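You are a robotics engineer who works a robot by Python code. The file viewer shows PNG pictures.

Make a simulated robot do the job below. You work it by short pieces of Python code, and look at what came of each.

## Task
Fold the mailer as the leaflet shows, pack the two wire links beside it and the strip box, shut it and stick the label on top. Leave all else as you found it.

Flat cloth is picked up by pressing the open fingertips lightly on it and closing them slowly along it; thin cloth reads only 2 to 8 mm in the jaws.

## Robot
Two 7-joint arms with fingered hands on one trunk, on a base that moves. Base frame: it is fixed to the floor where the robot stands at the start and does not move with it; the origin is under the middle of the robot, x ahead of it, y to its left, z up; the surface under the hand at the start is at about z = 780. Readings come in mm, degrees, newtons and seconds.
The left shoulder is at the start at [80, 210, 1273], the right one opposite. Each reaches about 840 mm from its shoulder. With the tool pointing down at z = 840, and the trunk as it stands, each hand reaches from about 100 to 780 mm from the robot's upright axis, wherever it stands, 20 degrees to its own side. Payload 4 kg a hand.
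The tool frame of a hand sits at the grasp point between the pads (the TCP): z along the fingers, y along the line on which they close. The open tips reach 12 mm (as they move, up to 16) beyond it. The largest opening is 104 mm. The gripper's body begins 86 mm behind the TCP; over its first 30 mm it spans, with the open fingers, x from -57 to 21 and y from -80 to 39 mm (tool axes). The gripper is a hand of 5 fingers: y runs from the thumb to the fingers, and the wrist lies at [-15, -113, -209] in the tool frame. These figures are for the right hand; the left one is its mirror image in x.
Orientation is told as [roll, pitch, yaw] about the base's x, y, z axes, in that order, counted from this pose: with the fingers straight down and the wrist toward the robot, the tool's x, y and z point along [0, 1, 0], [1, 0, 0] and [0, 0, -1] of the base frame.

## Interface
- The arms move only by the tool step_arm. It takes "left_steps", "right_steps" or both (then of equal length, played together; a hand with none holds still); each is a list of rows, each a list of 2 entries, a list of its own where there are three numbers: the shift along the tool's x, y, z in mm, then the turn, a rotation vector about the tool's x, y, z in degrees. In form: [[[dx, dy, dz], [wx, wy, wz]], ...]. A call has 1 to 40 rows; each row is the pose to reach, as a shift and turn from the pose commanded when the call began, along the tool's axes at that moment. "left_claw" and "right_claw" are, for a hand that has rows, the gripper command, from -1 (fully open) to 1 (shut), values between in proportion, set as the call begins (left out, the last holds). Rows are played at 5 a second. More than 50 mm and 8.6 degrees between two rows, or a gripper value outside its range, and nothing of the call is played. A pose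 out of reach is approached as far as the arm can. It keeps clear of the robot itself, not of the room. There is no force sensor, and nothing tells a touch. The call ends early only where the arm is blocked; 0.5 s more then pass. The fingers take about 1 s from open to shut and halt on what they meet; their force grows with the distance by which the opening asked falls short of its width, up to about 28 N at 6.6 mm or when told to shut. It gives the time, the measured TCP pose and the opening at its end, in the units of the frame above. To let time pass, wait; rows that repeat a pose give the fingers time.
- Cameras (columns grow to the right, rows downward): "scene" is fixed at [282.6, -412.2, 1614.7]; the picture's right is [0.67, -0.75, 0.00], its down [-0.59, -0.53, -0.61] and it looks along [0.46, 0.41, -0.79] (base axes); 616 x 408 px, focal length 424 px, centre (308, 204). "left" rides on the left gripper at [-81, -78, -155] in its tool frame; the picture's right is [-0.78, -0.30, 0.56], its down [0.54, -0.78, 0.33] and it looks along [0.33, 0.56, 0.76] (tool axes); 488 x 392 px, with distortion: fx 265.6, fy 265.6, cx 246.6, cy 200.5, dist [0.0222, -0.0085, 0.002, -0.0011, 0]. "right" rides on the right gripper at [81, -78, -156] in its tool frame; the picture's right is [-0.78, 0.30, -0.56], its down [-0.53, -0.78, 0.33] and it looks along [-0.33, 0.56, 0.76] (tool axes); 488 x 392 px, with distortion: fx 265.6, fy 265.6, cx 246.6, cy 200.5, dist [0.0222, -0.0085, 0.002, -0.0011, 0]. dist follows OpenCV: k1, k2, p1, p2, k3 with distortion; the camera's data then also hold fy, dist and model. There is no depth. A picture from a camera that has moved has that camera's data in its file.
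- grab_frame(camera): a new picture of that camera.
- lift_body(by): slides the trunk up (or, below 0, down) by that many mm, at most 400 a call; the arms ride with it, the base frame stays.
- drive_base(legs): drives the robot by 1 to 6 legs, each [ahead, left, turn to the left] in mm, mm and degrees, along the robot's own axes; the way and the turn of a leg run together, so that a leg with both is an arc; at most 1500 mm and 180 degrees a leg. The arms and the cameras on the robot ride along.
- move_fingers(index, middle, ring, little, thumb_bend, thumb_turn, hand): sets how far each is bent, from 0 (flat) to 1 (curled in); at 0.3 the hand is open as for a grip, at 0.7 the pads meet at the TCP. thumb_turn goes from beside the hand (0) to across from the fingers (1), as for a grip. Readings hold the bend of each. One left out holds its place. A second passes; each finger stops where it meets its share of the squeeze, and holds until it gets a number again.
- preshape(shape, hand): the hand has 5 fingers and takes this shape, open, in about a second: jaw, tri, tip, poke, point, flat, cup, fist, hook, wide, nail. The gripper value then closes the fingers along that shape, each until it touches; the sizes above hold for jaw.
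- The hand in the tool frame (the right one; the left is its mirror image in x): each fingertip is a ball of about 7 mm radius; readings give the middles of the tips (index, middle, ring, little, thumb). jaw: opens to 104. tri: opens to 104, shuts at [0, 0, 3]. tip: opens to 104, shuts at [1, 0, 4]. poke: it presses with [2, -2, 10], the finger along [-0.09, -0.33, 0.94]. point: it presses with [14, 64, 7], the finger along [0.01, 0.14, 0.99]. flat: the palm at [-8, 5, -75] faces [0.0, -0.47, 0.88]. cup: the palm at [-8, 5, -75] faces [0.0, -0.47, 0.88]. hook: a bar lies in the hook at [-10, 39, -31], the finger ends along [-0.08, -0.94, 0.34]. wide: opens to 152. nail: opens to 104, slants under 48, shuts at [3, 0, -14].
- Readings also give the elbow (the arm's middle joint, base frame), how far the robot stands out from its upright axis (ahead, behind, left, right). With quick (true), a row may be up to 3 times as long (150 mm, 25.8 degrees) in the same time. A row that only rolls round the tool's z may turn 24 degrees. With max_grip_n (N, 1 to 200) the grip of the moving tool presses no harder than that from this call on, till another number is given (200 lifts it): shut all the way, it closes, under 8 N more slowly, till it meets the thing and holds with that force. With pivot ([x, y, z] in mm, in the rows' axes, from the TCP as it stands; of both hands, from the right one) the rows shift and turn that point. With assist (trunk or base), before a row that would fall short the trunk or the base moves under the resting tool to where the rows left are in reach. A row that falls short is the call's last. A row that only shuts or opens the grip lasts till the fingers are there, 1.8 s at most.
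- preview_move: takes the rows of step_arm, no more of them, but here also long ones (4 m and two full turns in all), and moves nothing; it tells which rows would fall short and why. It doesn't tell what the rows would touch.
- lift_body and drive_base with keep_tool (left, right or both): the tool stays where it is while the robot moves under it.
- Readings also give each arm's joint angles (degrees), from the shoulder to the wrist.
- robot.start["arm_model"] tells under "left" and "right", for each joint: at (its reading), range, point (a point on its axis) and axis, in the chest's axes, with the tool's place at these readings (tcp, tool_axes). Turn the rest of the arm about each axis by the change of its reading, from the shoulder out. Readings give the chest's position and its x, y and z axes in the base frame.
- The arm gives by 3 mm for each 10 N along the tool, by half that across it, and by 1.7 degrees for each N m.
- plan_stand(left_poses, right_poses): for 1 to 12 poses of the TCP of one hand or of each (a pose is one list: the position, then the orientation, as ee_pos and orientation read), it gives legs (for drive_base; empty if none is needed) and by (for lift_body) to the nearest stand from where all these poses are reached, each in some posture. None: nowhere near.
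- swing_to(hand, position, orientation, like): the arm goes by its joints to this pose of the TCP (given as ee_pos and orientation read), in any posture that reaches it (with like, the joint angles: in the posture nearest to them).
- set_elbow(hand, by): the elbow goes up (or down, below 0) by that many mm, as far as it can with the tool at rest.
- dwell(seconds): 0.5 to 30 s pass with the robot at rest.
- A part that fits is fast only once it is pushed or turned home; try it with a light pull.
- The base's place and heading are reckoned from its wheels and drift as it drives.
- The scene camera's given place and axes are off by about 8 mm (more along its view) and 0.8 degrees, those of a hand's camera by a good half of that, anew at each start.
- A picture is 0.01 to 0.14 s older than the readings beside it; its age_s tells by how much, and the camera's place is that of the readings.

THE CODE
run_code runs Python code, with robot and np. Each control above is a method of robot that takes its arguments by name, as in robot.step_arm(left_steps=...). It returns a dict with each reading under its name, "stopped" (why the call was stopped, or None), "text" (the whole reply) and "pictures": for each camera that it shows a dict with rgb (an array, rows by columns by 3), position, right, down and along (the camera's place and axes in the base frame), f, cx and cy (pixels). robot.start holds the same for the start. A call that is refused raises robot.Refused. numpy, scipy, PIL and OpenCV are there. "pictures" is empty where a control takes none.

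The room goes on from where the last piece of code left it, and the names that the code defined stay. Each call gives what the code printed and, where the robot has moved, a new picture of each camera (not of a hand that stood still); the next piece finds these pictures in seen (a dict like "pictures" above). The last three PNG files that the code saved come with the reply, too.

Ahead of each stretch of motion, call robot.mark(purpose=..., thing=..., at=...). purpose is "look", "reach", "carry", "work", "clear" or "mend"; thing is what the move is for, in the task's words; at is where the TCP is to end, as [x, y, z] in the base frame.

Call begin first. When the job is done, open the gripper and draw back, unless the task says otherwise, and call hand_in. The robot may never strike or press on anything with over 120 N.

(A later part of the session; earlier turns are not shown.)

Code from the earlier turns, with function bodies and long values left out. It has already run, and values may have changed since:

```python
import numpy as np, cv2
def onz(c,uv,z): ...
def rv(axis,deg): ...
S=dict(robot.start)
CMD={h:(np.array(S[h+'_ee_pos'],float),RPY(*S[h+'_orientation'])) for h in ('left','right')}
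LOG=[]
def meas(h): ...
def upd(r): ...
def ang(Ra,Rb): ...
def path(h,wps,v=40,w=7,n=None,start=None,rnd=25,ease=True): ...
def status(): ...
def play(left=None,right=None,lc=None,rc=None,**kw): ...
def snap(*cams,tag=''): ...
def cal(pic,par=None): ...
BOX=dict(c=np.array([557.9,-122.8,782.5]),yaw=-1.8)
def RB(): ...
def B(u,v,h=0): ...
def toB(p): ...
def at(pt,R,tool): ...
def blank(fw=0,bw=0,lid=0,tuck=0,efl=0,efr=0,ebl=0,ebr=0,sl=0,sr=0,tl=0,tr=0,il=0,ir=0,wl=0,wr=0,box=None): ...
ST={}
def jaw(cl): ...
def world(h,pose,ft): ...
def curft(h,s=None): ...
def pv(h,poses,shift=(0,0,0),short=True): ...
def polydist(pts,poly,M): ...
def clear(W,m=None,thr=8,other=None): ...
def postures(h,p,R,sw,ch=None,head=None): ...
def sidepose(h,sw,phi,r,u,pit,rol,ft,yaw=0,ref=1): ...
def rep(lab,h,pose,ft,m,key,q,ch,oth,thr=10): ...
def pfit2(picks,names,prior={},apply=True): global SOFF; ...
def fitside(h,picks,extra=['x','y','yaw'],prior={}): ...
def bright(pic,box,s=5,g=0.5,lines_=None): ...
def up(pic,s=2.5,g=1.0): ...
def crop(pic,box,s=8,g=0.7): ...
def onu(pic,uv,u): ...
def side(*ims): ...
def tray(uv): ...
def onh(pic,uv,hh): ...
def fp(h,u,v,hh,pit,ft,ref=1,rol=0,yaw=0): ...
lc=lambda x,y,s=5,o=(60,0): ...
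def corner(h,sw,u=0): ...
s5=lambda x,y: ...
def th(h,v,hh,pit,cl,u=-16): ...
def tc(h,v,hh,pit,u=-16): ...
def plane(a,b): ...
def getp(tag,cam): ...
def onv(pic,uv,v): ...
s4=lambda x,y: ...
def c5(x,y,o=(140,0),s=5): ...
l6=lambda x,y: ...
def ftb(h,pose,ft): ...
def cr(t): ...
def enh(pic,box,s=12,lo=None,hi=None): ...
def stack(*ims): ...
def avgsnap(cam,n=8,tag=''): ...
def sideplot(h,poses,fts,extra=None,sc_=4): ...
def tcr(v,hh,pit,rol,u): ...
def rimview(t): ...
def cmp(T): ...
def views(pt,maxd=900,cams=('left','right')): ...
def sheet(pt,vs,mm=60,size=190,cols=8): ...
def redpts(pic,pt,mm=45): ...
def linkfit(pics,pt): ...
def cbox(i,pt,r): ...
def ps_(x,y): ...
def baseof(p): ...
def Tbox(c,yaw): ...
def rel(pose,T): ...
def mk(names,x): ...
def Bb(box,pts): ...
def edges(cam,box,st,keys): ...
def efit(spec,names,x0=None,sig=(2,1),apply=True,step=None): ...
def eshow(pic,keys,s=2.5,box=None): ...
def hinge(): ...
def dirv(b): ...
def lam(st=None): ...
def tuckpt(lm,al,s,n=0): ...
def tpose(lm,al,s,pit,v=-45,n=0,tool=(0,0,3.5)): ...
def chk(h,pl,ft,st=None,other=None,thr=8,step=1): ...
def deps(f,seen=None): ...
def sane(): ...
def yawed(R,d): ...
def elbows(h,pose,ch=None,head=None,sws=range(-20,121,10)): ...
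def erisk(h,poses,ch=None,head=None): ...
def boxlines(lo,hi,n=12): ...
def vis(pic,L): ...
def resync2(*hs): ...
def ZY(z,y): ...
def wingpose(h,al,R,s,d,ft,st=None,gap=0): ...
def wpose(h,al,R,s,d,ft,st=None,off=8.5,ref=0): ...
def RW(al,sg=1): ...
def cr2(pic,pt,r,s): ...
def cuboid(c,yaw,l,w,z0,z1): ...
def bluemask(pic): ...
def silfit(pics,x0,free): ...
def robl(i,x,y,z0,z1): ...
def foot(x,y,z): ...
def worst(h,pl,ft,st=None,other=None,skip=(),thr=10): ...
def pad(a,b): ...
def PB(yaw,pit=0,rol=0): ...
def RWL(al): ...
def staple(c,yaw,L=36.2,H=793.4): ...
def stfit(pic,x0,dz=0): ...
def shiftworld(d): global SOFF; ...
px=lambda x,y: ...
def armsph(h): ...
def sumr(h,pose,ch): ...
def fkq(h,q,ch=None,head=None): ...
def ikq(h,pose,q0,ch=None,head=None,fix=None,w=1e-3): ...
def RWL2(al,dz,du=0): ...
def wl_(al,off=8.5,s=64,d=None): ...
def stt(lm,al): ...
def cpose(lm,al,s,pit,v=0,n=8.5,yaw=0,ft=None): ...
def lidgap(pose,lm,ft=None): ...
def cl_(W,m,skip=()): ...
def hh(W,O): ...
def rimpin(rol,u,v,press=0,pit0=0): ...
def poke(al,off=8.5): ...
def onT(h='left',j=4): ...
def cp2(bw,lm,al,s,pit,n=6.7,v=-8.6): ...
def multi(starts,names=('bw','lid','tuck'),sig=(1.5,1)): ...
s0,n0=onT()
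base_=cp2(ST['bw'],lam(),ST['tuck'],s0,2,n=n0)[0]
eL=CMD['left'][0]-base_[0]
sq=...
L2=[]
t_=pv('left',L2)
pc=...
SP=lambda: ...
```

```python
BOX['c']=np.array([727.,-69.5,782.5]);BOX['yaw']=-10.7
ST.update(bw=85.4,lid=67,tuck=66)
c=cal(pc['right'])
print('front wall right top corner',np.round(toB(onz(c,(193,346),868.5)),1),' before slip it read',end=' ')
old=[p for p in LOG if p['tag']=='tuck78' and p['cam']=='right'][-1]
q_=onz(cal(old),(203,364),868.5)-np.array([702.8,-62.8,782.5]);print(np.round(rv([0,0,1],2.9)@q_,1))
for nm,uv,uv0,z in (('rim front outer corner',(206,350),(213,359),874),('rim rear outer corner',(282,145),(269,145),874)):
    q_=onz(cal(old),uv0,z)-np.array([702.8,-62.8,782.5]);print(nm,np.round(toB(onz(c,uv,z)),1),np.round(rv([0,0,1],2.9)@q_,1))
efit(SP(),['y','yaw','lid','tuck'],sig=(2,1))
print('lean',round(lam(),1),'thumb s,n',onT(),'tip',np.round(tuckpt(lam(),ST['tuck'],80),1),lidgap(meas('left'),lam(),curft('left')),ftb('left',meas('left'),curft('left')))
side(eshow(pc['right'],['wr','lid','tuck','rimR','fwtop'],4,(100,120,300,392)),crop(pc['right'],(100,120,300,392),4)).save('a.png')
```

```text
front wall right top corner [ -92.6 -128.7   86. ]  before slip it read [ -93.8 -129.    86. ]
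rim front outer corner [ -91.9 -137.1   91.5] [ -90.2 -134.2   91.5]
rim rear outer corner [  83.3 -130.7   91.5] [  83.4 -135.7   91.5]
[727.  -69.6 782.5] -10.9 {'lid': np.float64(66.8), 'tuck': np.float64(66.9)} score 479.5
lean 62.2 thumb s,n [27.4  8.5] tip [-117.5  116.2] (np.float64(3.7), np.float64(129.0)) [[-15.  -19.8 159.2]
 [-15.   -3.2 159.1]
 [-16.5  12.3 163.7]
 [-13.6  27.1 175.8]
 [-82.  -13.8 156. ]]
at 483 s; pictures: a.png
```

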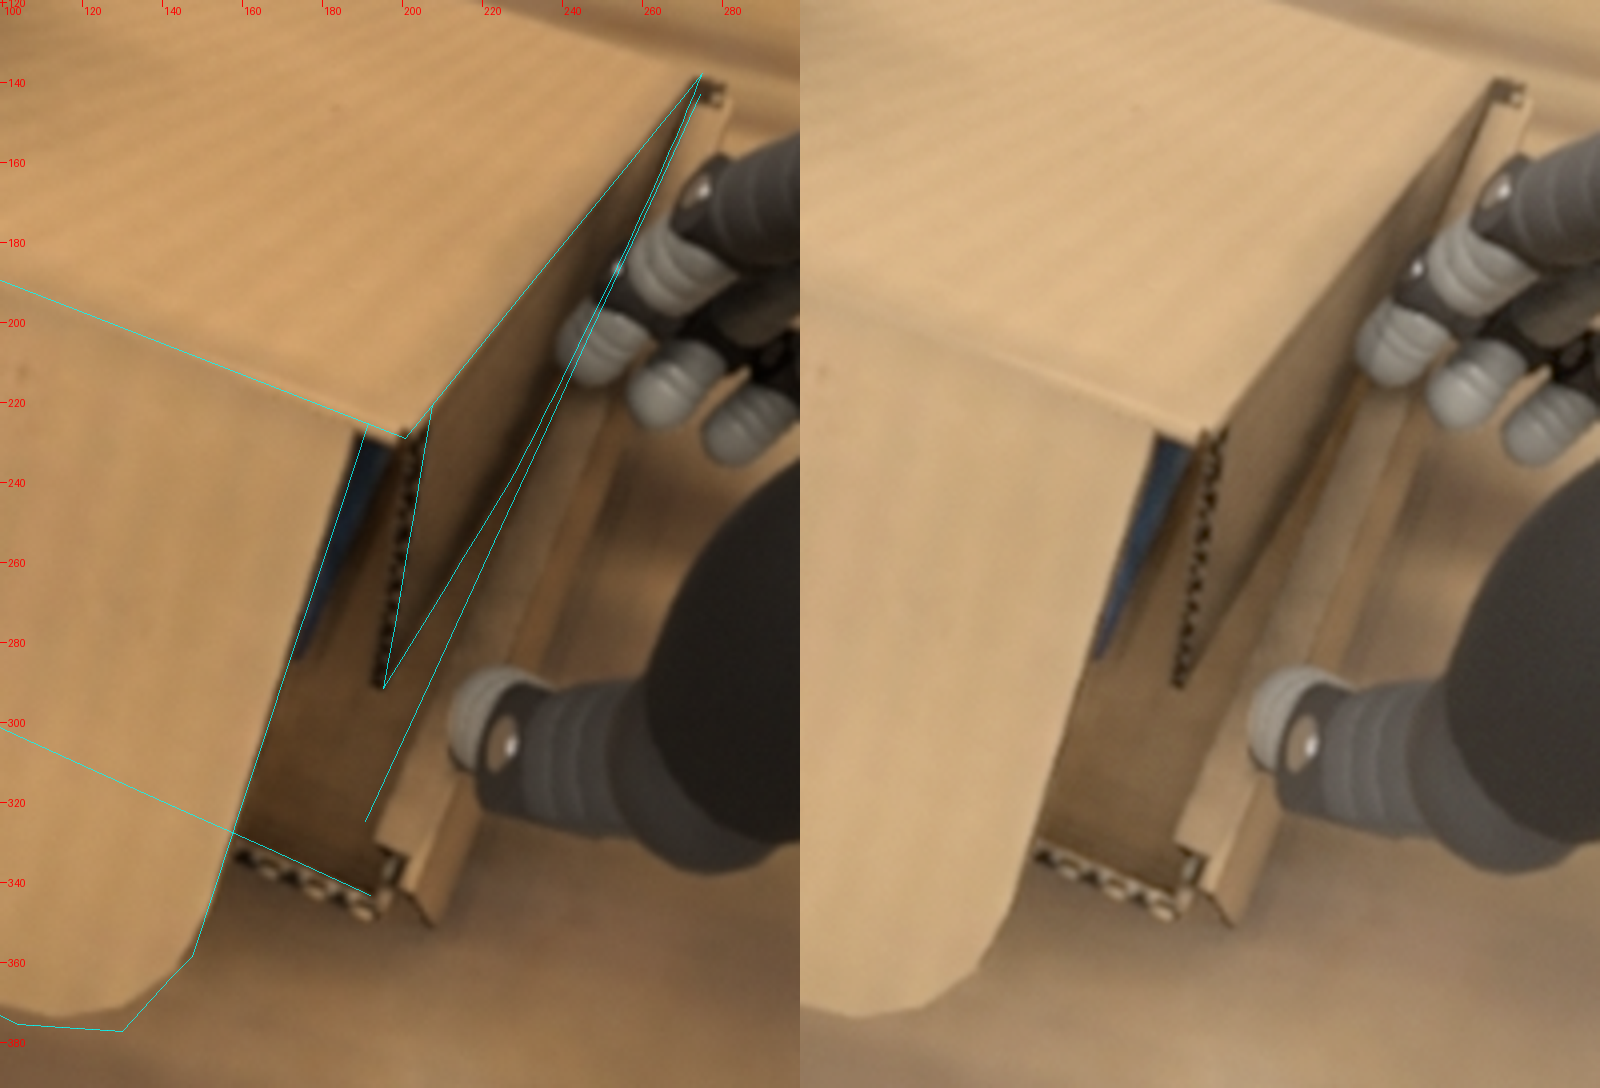

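```python
mN=blank(**ST);OL=world('left',meas('left'),curft('left'))
def cl2(W,m,pan=('bw','lid','wr','sr','tr','tuck','ebr')):
    best=(99,'')
    for k_,v in W.items():
        for n in pan:
            d=(polydist(v[:,:3],m[n],m['_'+n])-v[:,3]-1.5).min()
            if d<best[0]: best=(round(float(d),1),k_+'-'+n)
    return best
res=[]
for cl in (-0.5,0):
  ft_=jaw(cl)
  for yaw in (35,50,65,80):
    for pit in (-15,0,15):
      for rol in (0,15,30):
       for vv in (-100,-110):
        R_=PB(yaw,pit,rol)
        t=np.array([RB().T@(R_@f) for f in ft_[:3]]);j=int(np.argmin(t[:,0]))
        ps=at(B(86.1+66/np.tan(np.radians(ST['bw']))+8.5,vv,66),R_,ft_[j])
        W=world('right',ps,ft_)
        c1=cl2({k_:W[k_] for k_ in('thumb','palm','wrist','cam','little')},mN)
        c2=cl2({k_:W[k_] for k_ in('index','middle','ring')},mN)
        if c1[0]<5 or c2[0]<-2: continue
        c3=hh(W,OL)
        o=[x for sw in (0,20,40) for x in postures('right',*ps,sw) if x[1]>8 and x[0][5]<0]
        if o and c3[0]>15: res.append((cl,yaw,pit,rol,vv,j,c1,c2,c3,np.round(o[0][0]).astype(int).tolist(),ftb('right',ps,ft_)[4].round().tolist()))
for x in res: print(x)
```

```text
, 30, -110, 0, (33.4, 'palm-sr'), (-0.0, 'index-bw'), (158, 'index-index'), [28, 39, 0, 26, 60, -81, -80], [47.0, -182.0, 40.0])
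(-0.5, 65, -15, 0, -100, 0, (37.1, 'palm-lid'), (-0.0, 'index-bw'), (87, 'cam-palm'), [9, 32, 0, 59, 20, -82, -64], [68.0, -184.0, 91.0])
(-0.5, 65, -15, 0, -110, 0, (37.1, 'palm-lid'), (-0.0, 'index-bw'), (96, 'cam-palm'), [10, 32, 0, 59, 20, -82, -65], [68.0, -194.0, 91.0])
(-0.5, 65, -15, 15, -100, 0, (40.4, 'thumb-tr'), (-0.0, 'index-bw'), (119, 'cam-palm'), [12, 43, 0, 40, 26, -86, -62], [67.0, -184.0, 90.0])
(-0.5, 65, -15, 15, -110, 0, (43.6, 'palm-lid'), (-0.0, 'index-bw'), (128, 'cam-palm'), [13, 43, 0, 40, 26, -87, -63], [67.0, -194.0, 90.0])
(-0.5, 65, 0, 15, -100, 0, (37.0, 'palm-lid'), (-0.0, 'index-bw'), (140, 'palm-index'), [19, 39, 0, 41, 40, -83, -74], [66.0, -187.0, 65.0])
(-0.5, 65, 0, 15, -110, 0, (38.3, 'palm-sr'), (-0.0, 'index-bw'), (146, 'palm-index'), [20, 39, 0, 40, 40, -83, -75], [66.0, -197.0, 65.0])
(-0.5, 65, 15, 15, -100, 0, (29.2, 'palm-sr'), (-0.0, 'index-bw'), (144, 'index-index'), [24, 38, 0, 32, 55, -81, -90], [68.0, -184.0, 41.0])
(-0.5, 65, 15, 15, -110, 0, (33.1, 'palm-sr'), (-0.0, 'index-bw'), (150, 'index-index'), [25, 39, 0, 31, 54, -82, -91], [68.0, -194.0, 41.0])
(-0.5, 80, -15, 0, -100, 0, (37.4, 'palm-lid'), (-2.0, 'index-lid'), (114, 'palm-index'), [9, 38, 0, 51, 22, -85, -80], [90.0, -189.0, 91.0])
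(-0.5, 80, -15, 0, -110, 0, (37.4, 'palm-lid'), (-2.0, 'index-lid'), (121, 'palm-index'), [11, 38, 0, 51, 22, -85, -81], [90.0, -199.0, 91.0])
(-0.5, 80, -15, 15, -100, 0, (44.7, 'palm-lid'), (-0.0, 'index-bw'), (133, 'palm-index'), [11, 52, 0, 24, 24, -86, -77], [90.0, -190.0, 90.0])
(-0.5, 80, -15, 15, -110, 0, (44.7, 'palm-lid'), (-0.0, 'index-bw'), (138, 'palm-index'), [12, 52, 0, 24, 24, -86, -78], [90.0, -200.0, 90.0])
(-0.5, 80, 0, 15, -100, 0, (40.1, 'palm-lid'), (-0.0, 'index-bw'), (141, 'index-index'), [17, 53, 0, 17, 38, -84, -90], [90.0, -193.0, 65.0])
(-0.5, 80, 0, 15, -110, 0, (41.0, 'palm-bw'), (-0.0, 'index-bw'), (146, 'index-index'), [18, 53, 0, 16, 38, -84, -91], [90.0, -203.0, 65.0])
(0, 35, -15, 0, -110, 0, (8.6, 'thumb-tr'), (-0.0, 'index-bw'), (37, 'cam-palm'), [6, 25, 0, 69, 11, -75, -31], [51.0, -152.0, 84.0])
(0, 35, -15, 15, -110, 0, (9.7, 'thumb-sr'), (-0.0, 'index-bw'), (84, 'cam-palm'), [12, 31, 0, 59, 24, -79, -32], [50.0, -152.0, 83.0])
(0, 35, -15, 30, -110, 0, (9.6, 'thumb-sr'), (-0.0, 'index-bw'), (130, 'cam-palm'), [18, 36, 0, 46, 35, -81, -33], [50.0, -152.0, 81.0])
(0, 35, 0, 0, -110, 0, (10.8, 'thumb-sr'), (-0.0, 'index-bw'), (54, 'cam-palm'), [10, 15, 0, 76, 23, -61, -40], [48.0, -153.0, 67.0])
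(0, 35, 0, 15, -110, 0, (10.9, 'thumb-sr'), (-0.0, 'index-bw'), (93, 'cam-palm'), [17, 21, 0, 66, 36, -69, -44], [48.0, -153.0, 65.0])
(0, 35, 0, 30, -110, 0, (10.6, 'thumb-sr'), (-0.0, 'index-bw'), (137, 'cam-palm'), [22, 29, 0, 51, 47, -75, -47], [48.0, -153.0, 64.0])
(0, 35, 15, 0, -110, 0, (9.7, 'thumb-sr'), (-1.3, 'index-bw'), (87, 'cam-thumb'), [15, 7, 0, 76, 43, -48, -59], [50.0, -152.0, 50.0])
(0, 35, 15, 15, -110, 0, (9.5, 'thumb-sr'), (-0.0, 'index-bw'), (119, 'cam-palm'), [22, 15, 0, 65, 54, -61, -62], [50.0, -152.0, 48.0])
(0, 35, 15, 30, -110, 0, (9.0, 'thumb-sr'), (-0.0, 'index-bw'), (156, 'cam-cam'), [26, 24, 0, 48, 63, -71, -65], [51.0, -152.0, 47.0])
(0, 50, -15, 0, -100, 0, (9.9, 'thumb-sr'), (-0.0, 'index-bw'), (51, 'cam-palm'), [6, 29, 0, 63, 16, -77, -47], [63.0, -153.0, 84.0])
(0, 50, -15, 0, -110, 0, (19.9, 'thumb-tr'), (-0.0, 'index-bw'), (60, 'cam-palm'), [8, 29, 0, 64, 16, -78, -48], [63.0, -163.0, 84.0])
(0, 50, -15, 15, -100, 0, (11.1, 'thumb-sr'), (-0.0, 'index-bw'), (93, 'cam-palm'), [11, 37, 0, 49, 25, -82, -46], [63.0, -154.0, 83.0])
(0, 50, -15, 15, -110, 0, (21.1, 'thumb-sr'), (-0.0, 'index-bw'), (101, 'cam-palm'), [13, 37, 0, 49, 26, -82, -48], [63.0, -164.0, 83.0])
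(0, 50, -15, 30, -100, 0, (11.2, 'thumb-sr'), (-0.0, 'index-bw'), (138, 'cam-palm'), [16, 47, 0, 28, 34, -83, -48], [62.0, -154.0, 81.0])
(0, 50, -15, 30, -110, 0, (21.2, 'thumb-sr'), (-0.0, 'index-bw'), (146, 'cam-palm'), [17, 47, 0, 28, 34, -84, -49], [62.0, -164.0, 81.0])
(0, 50, 0, 0, -100, 0, (12.7, 'thumb-sr'), (-0.0, 'index-bw'), (80, 'cam-palm'), [13, 21, 0, 69, 31, -68, -58], [61.0, -155.0, 67.0])
(0, 50, 0, 0, -110, 0, (22.7, 'thumb-sr'), (-0.0, 'index-bw'), (90, 'cam-palm'), [14, 21, 0, 69, 31, -69, -59], [61.0, -165.0, 67.0])
(0, 50, 0, 15, -100, 0, (12.7, 'thumb-sr'), (-0.0, 'index-bw'), (113, 'cam-palm'), [17, 30, 0, 54, 39, -76, -58], [62.0, -155.0, 65.0])
(0, 50, 0, 15, -110, 0, (22.7, 'thumb-sr'), (-0.0, 'index-bw'), (123, 'cam-palm'), [19, 30, 0, 54, 39, -77, -59], [62.0, -165.0, 65.0])
(0, 50, 0, 30, -100, 0, (12.5, 'thumb-sr'), (-0.0, 'index-bw'), (153, 'index-index'), [21, 41, 0, 32, 47, -81, -61], [61.0, -155.0, 64.0])
(0, 50, 0, 30, -110, 0, (22.5, 'thumb-sr'), (-0.0, 'index-bw'), (158, 'index-index'), [22, 41, 0, 31, 47, -81, -62], [61.0, -165.0, 64.0])
(0, 50, 15, 0, -100, 0, (11.1, 'thumb-sr'), (-1.9, 'index-bw'), (117, 'palm-index'), [19, 15, 0, 67, 50, -60, -75], [63.0, -154.0, 50.0])
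(0, 50, 15, 0, -110, 0, (21.1, 'thumb-sr'), (-1.9, 'index-bw'), (124, 'palm-index'), [21, 15, 0, 67, 51, -62, -77], [63.0, -164.0, 50.0])
(0, 50, 15, 15, -100, 0, (10.9, 'thumb-sr'), (-0.0, 'index-bw'), (137, 'palm-index'), [23, 25, 0, 52, 56, -72, -75], [63.0, -153.0, 48.0])
(0, 50, 15, 15, -110, 0, (20.9, 'thumb-sr'), (-0.0, 'index-bw'), (144, 'palm-index'), [24, 26, 0, 51, 56, -73, -76], [63.0, -163.0, 48.0])
(0, 50, 15, 30, -100, 0, (10.3, 'thumb-sr'), (-0.0, 'index-bw'), (152, 'index-index'), [25, 39, 0, 26, 61, -79, -78], [63.0, -153.0, 47.0])
(0, 50, 15, 30, -110, 0, (20.3, 'thumb-sr'), (-0.0, 'index-bw'), (157, 'index-index'), [26, 40, 0, 25, 61, -80, -79], [63.0, -163.0, 47.0])
(0, 65, -15, 0, -100, 0, (17.6, 'thumb-sr'), (-0.0, 'index-bw'), (77, 'cam-palm'), [8, 33, 0, 57, 20, -80, -63], [78.0, -161.0, 84.0])
(0, 65, -15, 0, -110, 0, (27.6, 'thumb-sr'), (-0.0, 'index-bw'), (86, 'cam-palm'), [9, 33, 0, 57, 20, -81, -64], [78.0, -171.0, 84.0])
(0, 65, -15, 15, -100, 0, (18.8, 'thumb-tr'), (-0.0, 'index-bw'), (111, 'cam-palm'), [11, 45, 0, 37, 26, -84, -61], [78.0, -161.0, 83.0])
(0, 65, -15, 15, -110, 0, (28.8, 'thumb-tr'), (-0.0, 'index-bw'), (120, 'cam-palm'), [12, 45, 0, 37, 26, -85, -63], [78.0, -171.0, 83.0])
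(0, 65, 0, 0, -100, 0, (20.8, 'thumb-sr'), (-0.0, 'index-lid'), (113, 'cam-palm'), [15, 28, 0, 59, 35, -75, -74], [77.0, -163.0, 67.0])
(0, 65, 0, 0, -110, 0, (30.8, 'thumb-sr'), (-0.0, 'index-lid'), (123, 'palm-index'), [16, 28, 0, 59, 36, -76, -76], [77.0, -173.0, 67.0])
(0, 65, 0, 15, -100, 0, (20.8, 'thumb-sr'), (-0.0, 'index-bw'), (136, 'palm-index'), [17, 40, 0, 39, 40, -82, -73], [77.0, -163.0, 65.0])
(0, 65, 0, 15, -110, 0, (30.8, 'thumb-sr'), (-0.0, 'index-bw'), (142, 'palm-index'), [18, 40, 0, 38, 40, -82, -74], [77.0, -173.0, 65.0])
(0, 65, 15, 15, -100, 0, (18.6, 'thumb-sr'), (-0.0, 'index-bw'), (142, 'index-index'), [23, 39, 0, 32, 55, -80, -89], [78.0, -161.0, 48.0])
(0, 65, 15, 15, -110, 0, (28.6, 'thumb-sr'), (-0.0, 'index-bw'), (147, 'index-index'), [24, 39, 0, 31, 55, -81, -90], [78.0, -171.0, 48.0])
(0, 80, -15, 0, -100, 0, (22.0, 'thumb-sr'), (-1.0, 'index-bw'), (103, 'cam-palm'), [8, 39, 0, 49, 22, -83, -79], [95.0, -164.0, 84.0])
(0, 80, -15, 0, -110, 0, (31.8, 'thumb-sr'), (-1.0, 'index-bw'), (113, 'cam-palm'), [9, 38, 0, 49, 22, -84, -80], [95.0, -174.0, 84.0])
(0, 80, -15, 15, -100, 0, (23.1, 'thumb-sr'), (-0.0, 'index-bw'), (129, 'palm-index'), [10, 53, 0, 22, 25, -84, -76], [95.0, -165.0, 83.0])
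(0, 80, -15, 15, -110, 0, (32.9, 'thumb-sr'), (-0.0, 'index-bw'), (134, 'palm-index'), [11, 53, 0, 22, 24, -85, -77], [95.0, -175.0, 83.0])
(0, 80, 0, 15, -100, 0, (25.2, 'thumb-sr'), (-0.0, 'index-bw'), (137, 'palm-index'), [16, 53, 0, 16, 38, -83, -90], [94.0, -167.0, 65.0])
(0, 80, 0, 15, -110, 0, (35.0, 'thumb-sr'), (-0.0, 'index-bw'), (143, 'palm-index'), [17, 54, 0, 15, 38, -83, -91], [94.0, -177.0, 65.0])
at 483 s; pictures: none, as the robot has not moved
```

```python
ftK=jaw(0)*0+np.array([[5.6,32.8,4.2],[-10.7,33.5,4.1],[-28,33.3,1],[-41.8,36,-11.6],[0.2,-34.1,3.3]])
def bstop(off=8.5,v=-90,h=66,yaw=65,rol=5): return at(B(86.1+h/np.tan(np.radians(85.4))+off,v,h),PB(yaw,0,rol),ftK[0])
b0=bstop(17)
pm,Rm=meas('right')
wR=[(pm+np.array([0,-5,16]),CMD['right'][1]),(B(25,-168,118),PB(25,0,20)),(bstop(18,-112,108)[0],PB(60,0,7)),bstop(18,-92,90),b0]
plB=path('right',wR,v=26,w=7,rnd=15)
tB=pv('right',plB)
print(len(plB),tB,worst('right',plB[1:],ftK,other=OL,thr=15),erisk('right',plB))
if 'every row is in reach' in tB:
    robot.mark(purpose='mend',thing="the mailer's tuck flap",at=np.round(CMD['left'][0],1).tolist())
    r=upd(robot.move_fingers(thumb_bend=0.3,hand='left'))
    status(); print(S['left_fingertips'],S['left_bend'])
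    pc=snap('scene','left','right',tag='thumb open')
    ST.update(lid=65,tuck=50)
    efit(SP(),['lid','tuck'],sig=(4,2,1))
    print('lean',round(lam(),1),'thumb s,n',onT(),lidgap(meas('left'),lam(),curft('left')))
    side(eshow(pc['right'],['wr','lid','tuck','rimR','fwtop'],2,None),eshow(pc['left'],['lid','tuck','rimR'],2,None)).save('a.png')
```

```text
14 every row is in reach {'index-wr': (7.0, 0), 'index-bw': (8.0, 12), 'index-lid': (10.0, 11), 'thumb-sr': (10.0, 12), 'index-sr': (13.0, 0), 'index-tr': (13.0, 0), 'middle-sr': (13.0, 0), 'middle-tr': (13.0, 0), 'thumb-tr': (14.0, 11), 'index-ir': (15.0, 0)} (104, 'cabinet', 30, [262.0, -312.0, 1055.0])
left [677.2 -75.  942.6] [  0.2  -3.9 -11.1] err [-0.4  1.1 -0.2] dang [ 0.2  0.1 -0.2] gap 78.4 q [-67.1, 15.2, 23.7, 93.4, -27.4, -72.0, 31.4] elb [344.1, 151.1, 1035.8]
right [ 672.5 -199.1  880.9] [30.4  0.7 -7.8] err [ 1.  -0.1  6.6] dang [ 0.3 -1.  -0.3] gap 51.3 q [23.2, -8.6, -0.4, 98.3, 38.1, -61.9, -14.5] elb [270.9, -183.0, 1035.5]
t 485.4 chest [249.7, -1.2, 1329.7] [246.8, -2.1, 0.1]
[[-5.4, 33.9, 4.0], [11.2, 33.9, 4.1], [26.7, 32.6, -0.5], [41.5, 36.2, -12.3], [6.8, -59.0, 1.0]] [0.5, 0.5, 0.5, 0.5, 0.34, 1.0]
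[727.  -69.6 782.5] -10.9 {'lid': np.float64(66.7), 'tuck': np.float64(54.2)} score 419.9
lean 62.1 thumb s,n [51.4 12.2] (np.float64(3.4), np.float64(127.0))
at 485 s; pictures: scene, left, a.png
```

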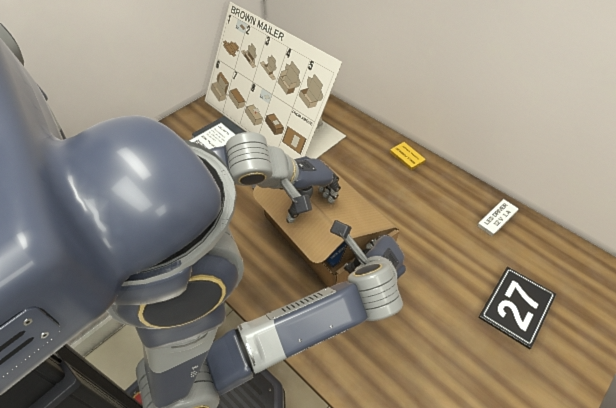

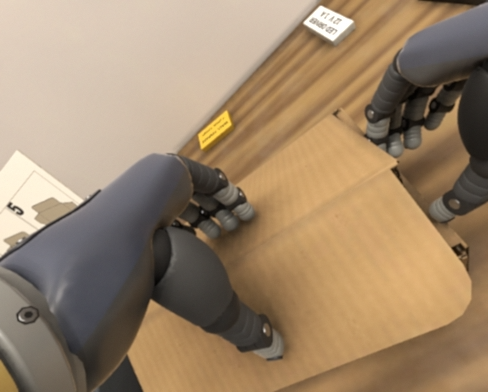

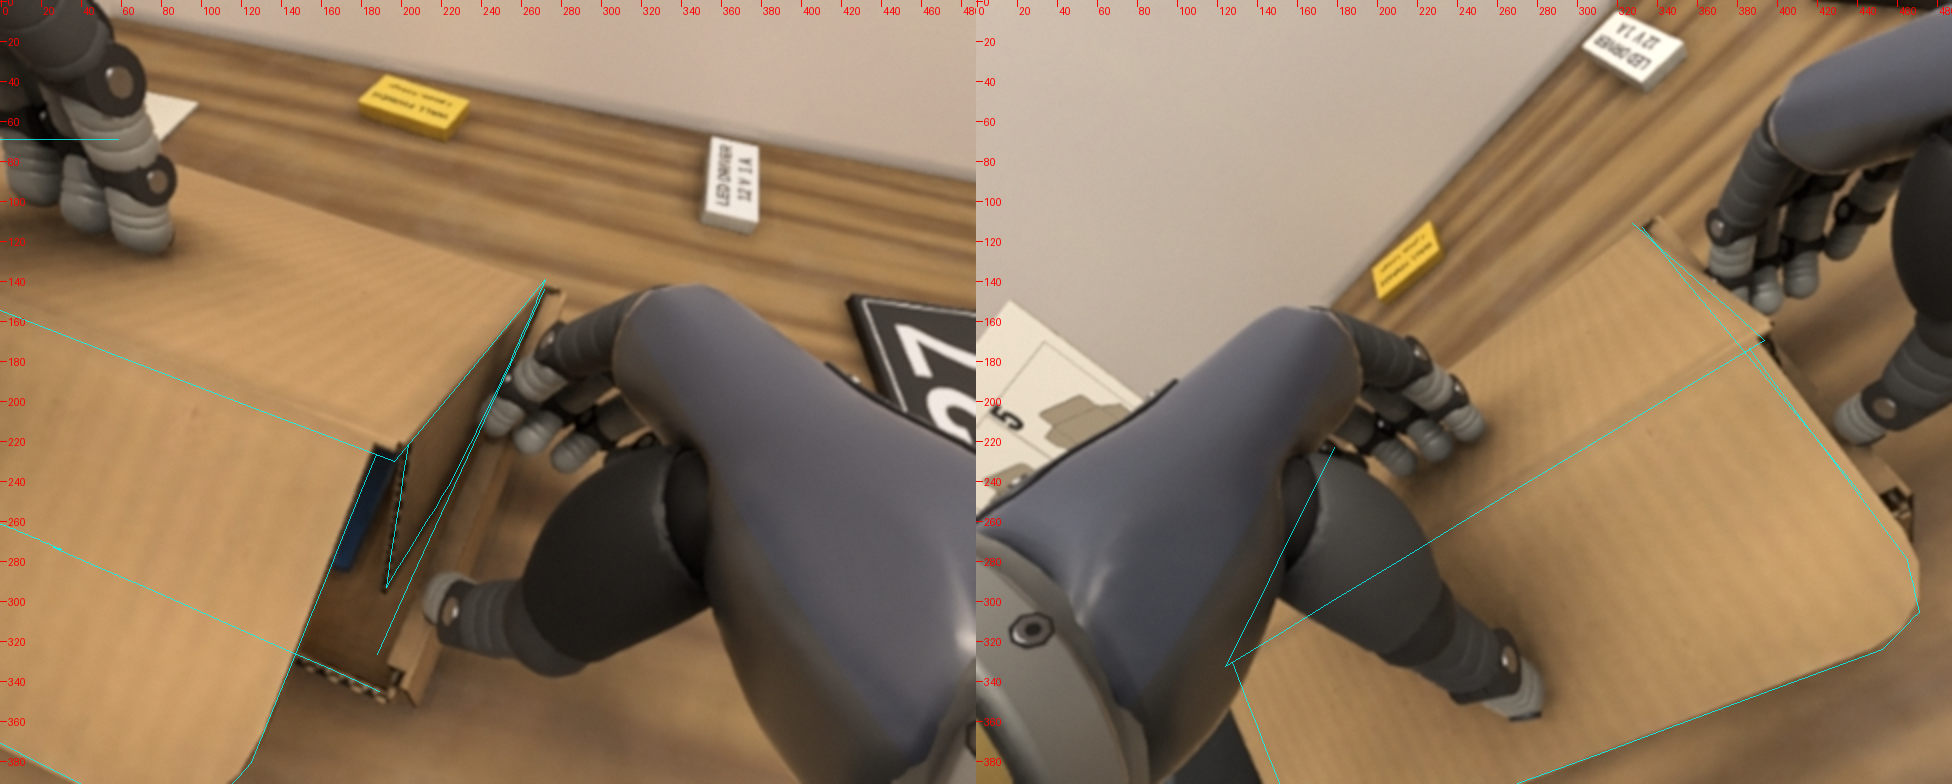

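```python
robot.mark(purpose='mend',thing="the mailer's back wall, to hold it",at=np.round(bstop()[0],1).tolist())
ok=play(right=plB)
status(); print(ftb('right',meas('right'),curft('right')))
pc=snap('scene','left','right',tag='at backstop')
ST.update(lid=64,tuck=52,bw=87)
SP=lambda:[(pc['right'],['wr','lid','rimR','outR']),(pc['left'],['lid','tuck']),(pc['scene'],['lid','tuck','outF','wr'])]
efit(SP(),['x','y','yaw','bw','lid','tuck'],sig=(2,1),apply=False)
side(eshow(pc['right'],['wr','lid','tuck','rimR','outR'],2,None),eshow(pc['left'],['lid','tuck','rimR'],2,None)).save('a.png')
side(eshow(pc['scene'],['lid','tuck','wr','outF','outR','rimR','fwtop'],5,(240,160,420,320)),crop(pc['scene'],(240,160,420,320),5)).save('b.png')
```

```text
left [679.1 -76.  943.2] [  0.2  -3.9 -11.1] err [1.5 0.1 0.4] dang [ 0.2  0.1 -0.2] gap 76.4 q [-67.2, 15.1, 23.6, 93.7, -27.5, -72.1, 31.6] elb [346.2, 150.1, 1037.1]
right [ 801.5 -209.7  852.5] [ 5.1  0.3 54.2] err [-0.6 -1.2  0.3] dang [-0.2  0.3  0.1] gap 51.9 q [18.0, 32.8, -7.6, 52.4, 40.6, -75.7, -70.9] elb [465.7, -257.4, 1066.3]
t 488.6 chest [250.3, -0.5, 1330.2] [246.9, -2.1, 0.1]
[[ 108.1  -91.    67.4]
 [ 123.   -97.5   64.8]
 [ 138.8 -105.1   66.3]
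 [ 153.5 -108.8   77.6]
 [  85.7 -154.2   69.2]]
[740.1 -73.  782.5] -9.5 {'bw': np.float64(98.3), 'lid': np.float64(50.3), 'tuck': np.float64(62.1)} score 496.2
at 489 s; pictures: scene, right, a.png, b.png
```

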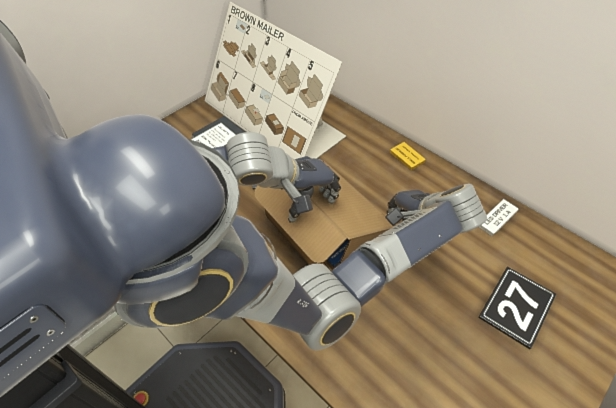

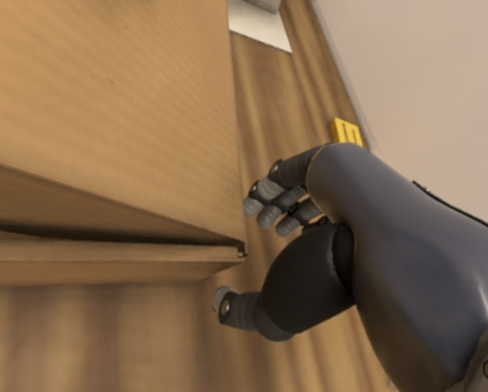

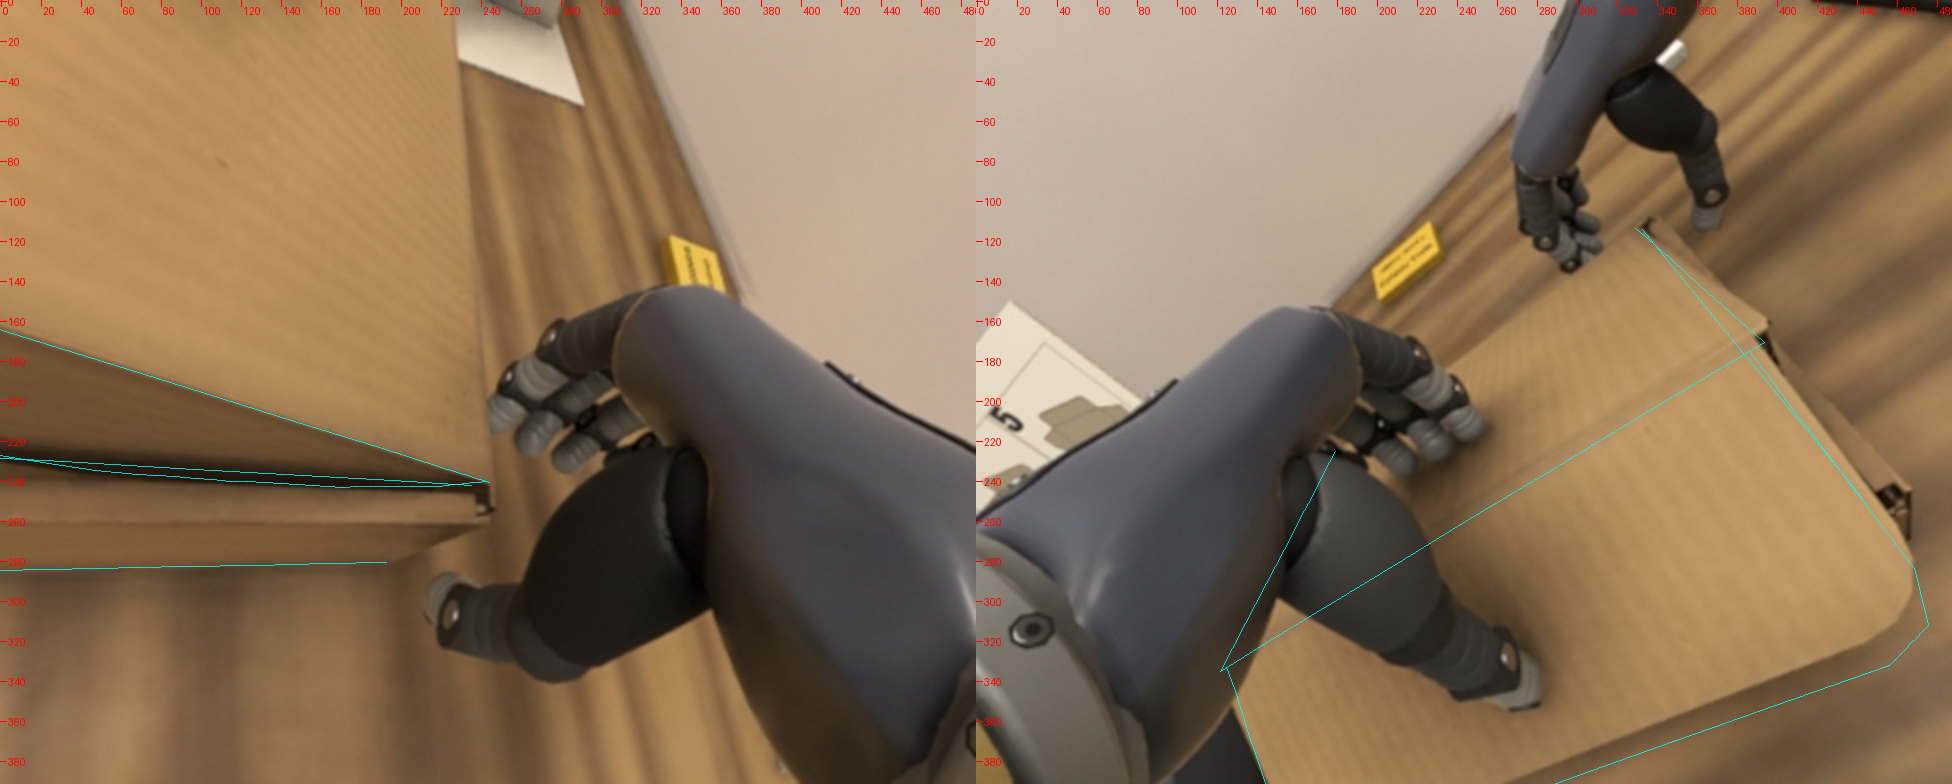

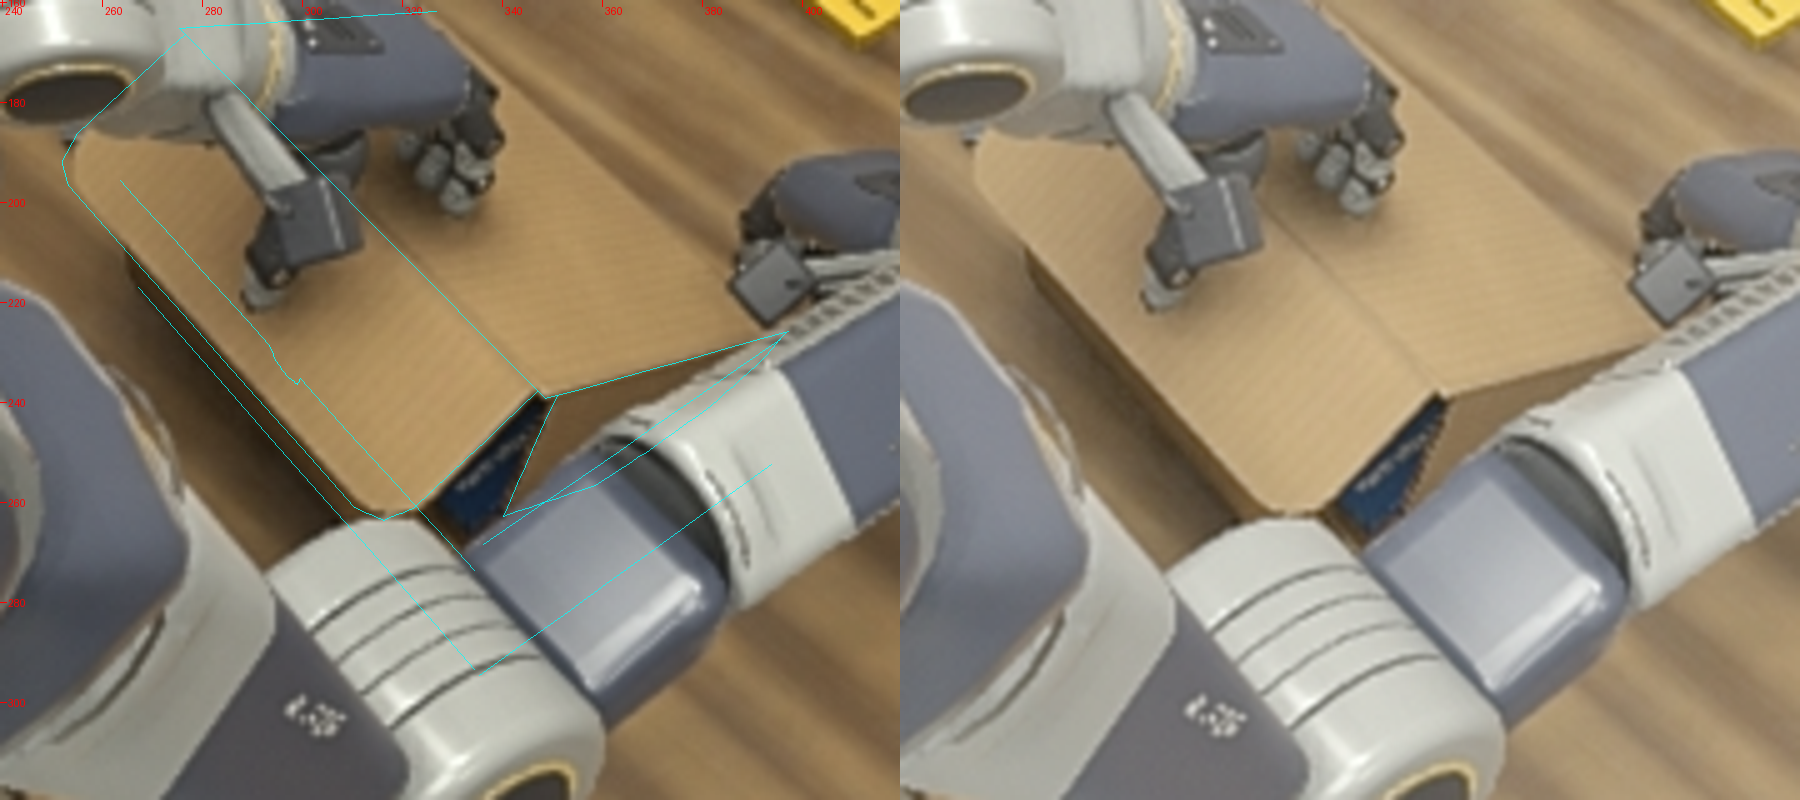

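```python
BOX['c']=np.array([728.,-69.8,782.5]);BOX['yaw']=-10.7
ST.update(bw=87.5,lid=63,tuck=57)
SP=lambda:[(pc['right'],['lid']),(pc['left'],['lid','tuck']),(pc['scene'],['lid','tuck','wr'])]
efit(SP(),['lid','tuck'],sig=(2,1))
ftC=curft('left');s0,n0=onT();g0=lidgap(meas('left'),lam(),ftC)
print('lean',round(lam(),1),'thumb s,n',s0,n0,g0,S['left_fingertips'],ftb('left',meas('left'),ftC))
from scipy.optimize import brentq
vT=ftb('left',meas('left'),ftC)[4][1]
def cp3(bw,lm,al,s,gap,n=None):
    sv=ST['bw'];ST['bw']=bw
    try:
        f=lambda p_:cpose(lm,al,s,p_,v=vT,n=n0 if n is None else n,yaw=-0.3)
        def g(p_):
            x=ftb('left',f(p_),ftC)[:3][:,[0,2]]-hinge();return (x@dirv(lm-90)-8.5).min()-gap
        p_=brentq(g,-30,50,xtol=.05);return f(p_),round(p_,1),np.round(tuckpt(lm,al,80)),lidgap(f(p_),lm,ftC)[1]
    finally: ST['bw']=sv
b_=cp3(ST['bw'],lam(),ST['tuck'],s0,g0[0]);print(b_[1:],np.round(CMD['left'][0]-b_[0][0],1),ang(CMD['left'][1],b_[0][1]))
for x in [(86,60,64,s0-.5,1),(85.4,59.5,72,s0-1,2),(85.4,59,80,s0-1.5,3),(85.4,58.5,88,s0-2,3),(85.4,58.5,94,s0-2.5,3),(85.4,59,100,s0-3,3),(85.4,63,100,s0-3,2),(85.4,67,100,s0-3,1)]:
    o=cp3(*x);sv=ST['bw'];ST['bw']=x[0];m_=blank(**stt(x[1],x[2]));ST['bw']=sv
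    print(x,o[1:],np.round(ftb('left',o[0],ftC)[4]),clear(world('left',o[0],ftC),m_,8))
```

```text
[728.  -69.8 782.5] -10.7 {'lid': np.float64(63.8), 'tuck': np.float64(61.0)} score 362.0
lean 61.3 thumb s,n 46.6 13.9 (np.float64(4.0), np.float64(124.0)) [[-5.4, 33.9, 4.0], [11.2, 33.9, 4.1], [26.7, 32.6, -0.5], [41.5, 36.2, -12.3], [6.9, -57.5, 0.7]] [[ -12.8  -20.8  159. ]
 [ -12.7   -4.2  159. ]
 [ -14.2   11.3  163.5]
 [ -11.3   26.   175.6]
 [-104.2   -7.9  156.1]]
(3.9, array([-125.,  126.]), np.float64(124.0)) [-1.5 -0.2 -0.4] 0.11399327528027327
(86, 60, 64, np.float64(46.1), 1) (1.5, array([-120.,  128.]), np.float64(121.0)) [-99.  -8. 158.] index-lid 1, middle-lid 1, ring-lid 4, thumb-tuck 4
(85.4, 59.5, 72, np.float64(45.6), 2) (4.4, array([-111.,  120.]), np.float64(118.0)) [-95.  -8. 154.] index-lid 2, middle-lid 2, ring-lid 5, thumb-tuck 4
(85.4, 59, 80, np.float64(45.1), 3) (6.9, array([-103.,  114.]), np.float64(115.0)) [-91.  -8. 150.] index-lid 3, middle-lid 3, ring-lid 6, thumb-tuck 4
(85.4, 58.5, 88, np.float64(44.6), 3) (8.1, array([-94., 109.]), np.float64(111.0)) [-86.  -8. 146.] index-lid 3, middle-lid 3, ring-lid 6, thumb-tuck 4
(85.4, 58.5, 94, np.float64(44.1), 3) (8.8, array([-87., 105.]), np.float64(107.0)) [-83.  -8. 143.] index-lid 3, middle-lid 3, ring-lid 6, thumb-tuck 4
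(85.4, 59, 100, np.float64(43.6), 3) (9.6, array([-79., 100.]), np.float64(102.0)) [-79.  -8. 139.] index-lid 3, middle-lid 3, ring-lid 6, thumb-tuck 4
(85.4, 63, 100, np.float64(43.6), 2) (12.8, array([-80.,  88.]), np.float64(102.0)) [-82.  -8. 127.] index-lid 2, middle-lid 2, ring-lid 5, thumb-tuck 4
(85.4, 67, 100, np.float64(43.6), 1) (16.0, array([-79.,  76.]), np.float64(101.0)) [-85.  -8. 114.] index-lid 1, middle-lid 1, ring-lid 4, thumb-tuck 4
at 489 s; pictures: none, as the robot has not moved
```

```python
def anchor(gap=0.5,n=8.5):
    f=ftb('left',meas('left'),curft('left'))[:,[0,2]]
    lm=brentq(lambda l:((f[:3]-hinge())@dirv(l-90)-8.5).min()-gap,40,100)
    al=brentq(lambda a:(f[4]-tuckpt(lm,0,0))@dirv(lm+a-90)-n,30,125)
    return lm,al
lm_,al_=anchor();ST.update(stt(lm_,al_));s0,n0=onT();print(lm_,al_,s0,n0)
b_=cp3(ST['bw'],lm_,al_,s0,0.5);eL=CMD['left'][0]-b_[0][0];print(b_[1:],eL)
sq=[(87,59.3,al_+2,s0,0.7),(86,59,65,s0-.5,1),(85.4,58.6,72,s0-1,1.5),(85.4,58.3,79,s0-1.5,2),(85.4,58,86,s0-2,2),(85.4,58,92,s0-2.5,2),(85.4,58,96,s0-3,2)]
L2=[]
for x in sq:
    o=cp3(*x);L2.append((o[0][0]+eL*0.5,o[0][1]));print(np.round(x,1),o[1:],np.round(ftb('left',o[0],ftC)[4]))
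pr=path('right',[bstop(7.5)],n=2)
t_=pv('left',L2);print(t_)
if 'every row is in reach' in t_:
    robot.mark(purpose='work',thing="the mailer's tuck flap",at=np.round(L2[-1][0],1).tolist())
    ok=play(left=L2,right=pr)
    status(); print(ftb('right',meas('right'),curft('right'))[[0,4]],S['left_fingertips'],ftb('left',meas('left'),curft('left'))[[0,1,4]])
    pc=snap('scene','left','right',tag='tuck96')
    ST['bw']=85.4;ST.update(stt(58,95))
    side(eshow(pc['right'],['wr','lid','rimR','outR'],2,None),eshow(pc['left'],['lid','tuck','rimR','fwtop'],2,None)).save('a.png')
    side(eshow(pc['scene'],['lid','tuck','wr','outF','fwtop'],5,(240,160,420,320)),crop(pc['scene'],(240,160,420,320),5)).save('b.png')
```

```text
59.65544265412444 59.00223838085555 51.4 8.5
(3.9, array([-125.,  135.]), np.float64(124.0)) [-1.46 -0.19 -0.44]
[87.  59.3 61.  51.4  0.7] (4.6, array([-123.,  134.]), np.float64(124.0)) [-102.   -8.  156.]
[86.  59.  65.  50.9  1. ] (5.8, array([-118.,  130.]), np.float64(122.0)) [-99.  -8. 153.]
[85.4 58.6 72.  50.4  1.5] (7.9, array([-111.,  124.]), np.float64(119.0)) [-94.  -8. 149.]
[85.4 58.3 79.  49.9  2. ] (9.7, array([-104.,  118.]), np.float64(115.0)) [-90.  -8. 146.]
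[85.4 58.  86.  49.4  2. ] (10.5, array([-96., 113.]), np.float64(110.0)) [-85.  -8. 142.]
[85.4 58.  92.  48.9  2. ] (10.8, array([-89., 108.]), np.float64(105.0)) [-81.  -8. 139.]
[85.4 58.  96.  48.4  2. ] (10.7, array([-84., 105.]), np.float64(102.0)) [-78.  -8. 138.]
every row is in reach
left [702.5 -80.2 931.4] [  0.2 -10.4 -11.1] err [-0.5  0.5  0.3] dang [ 0.3  0.3 -0.1] gap 81.6 q [-66.4, 13.5, 23.0, 89.8, -31.4, -62.0, 35.6] elb [342.1, 158.4, 1035.3]
right [ 795.1 -208.1  852.2] [ 5.   0.2 53.9] err [ 0.9 -1.4  0. ] dang [-0.2  0.1 -0.4] gap 52.9 q [18.3, 31.1, -7.6, 55.0, 40.2, -76.1, -70.1] elb [459.2, -252.9, 1062.2]
t 490.3 chest [250.2, -0.5, 1330.2] [246.9, -2.1, 0.1]
[[ 100.3  -91.    67.1]
 [  77.4 -154.    68.9]] [[-5.4, 33.9, 4.0], [11.2, 33.9, 4.1], [26.7, 32.6, -0.5], [41.5, 36.2, -12.3], [8.1, -62.1, -0.1]] [[ 10.9 -20.6 151.1]
 [ 11.   -4.  151. ]
 [-84.2  -6.4 137.8]]
at 490 s; pictures: scene, right, left, a.png, b.png
```

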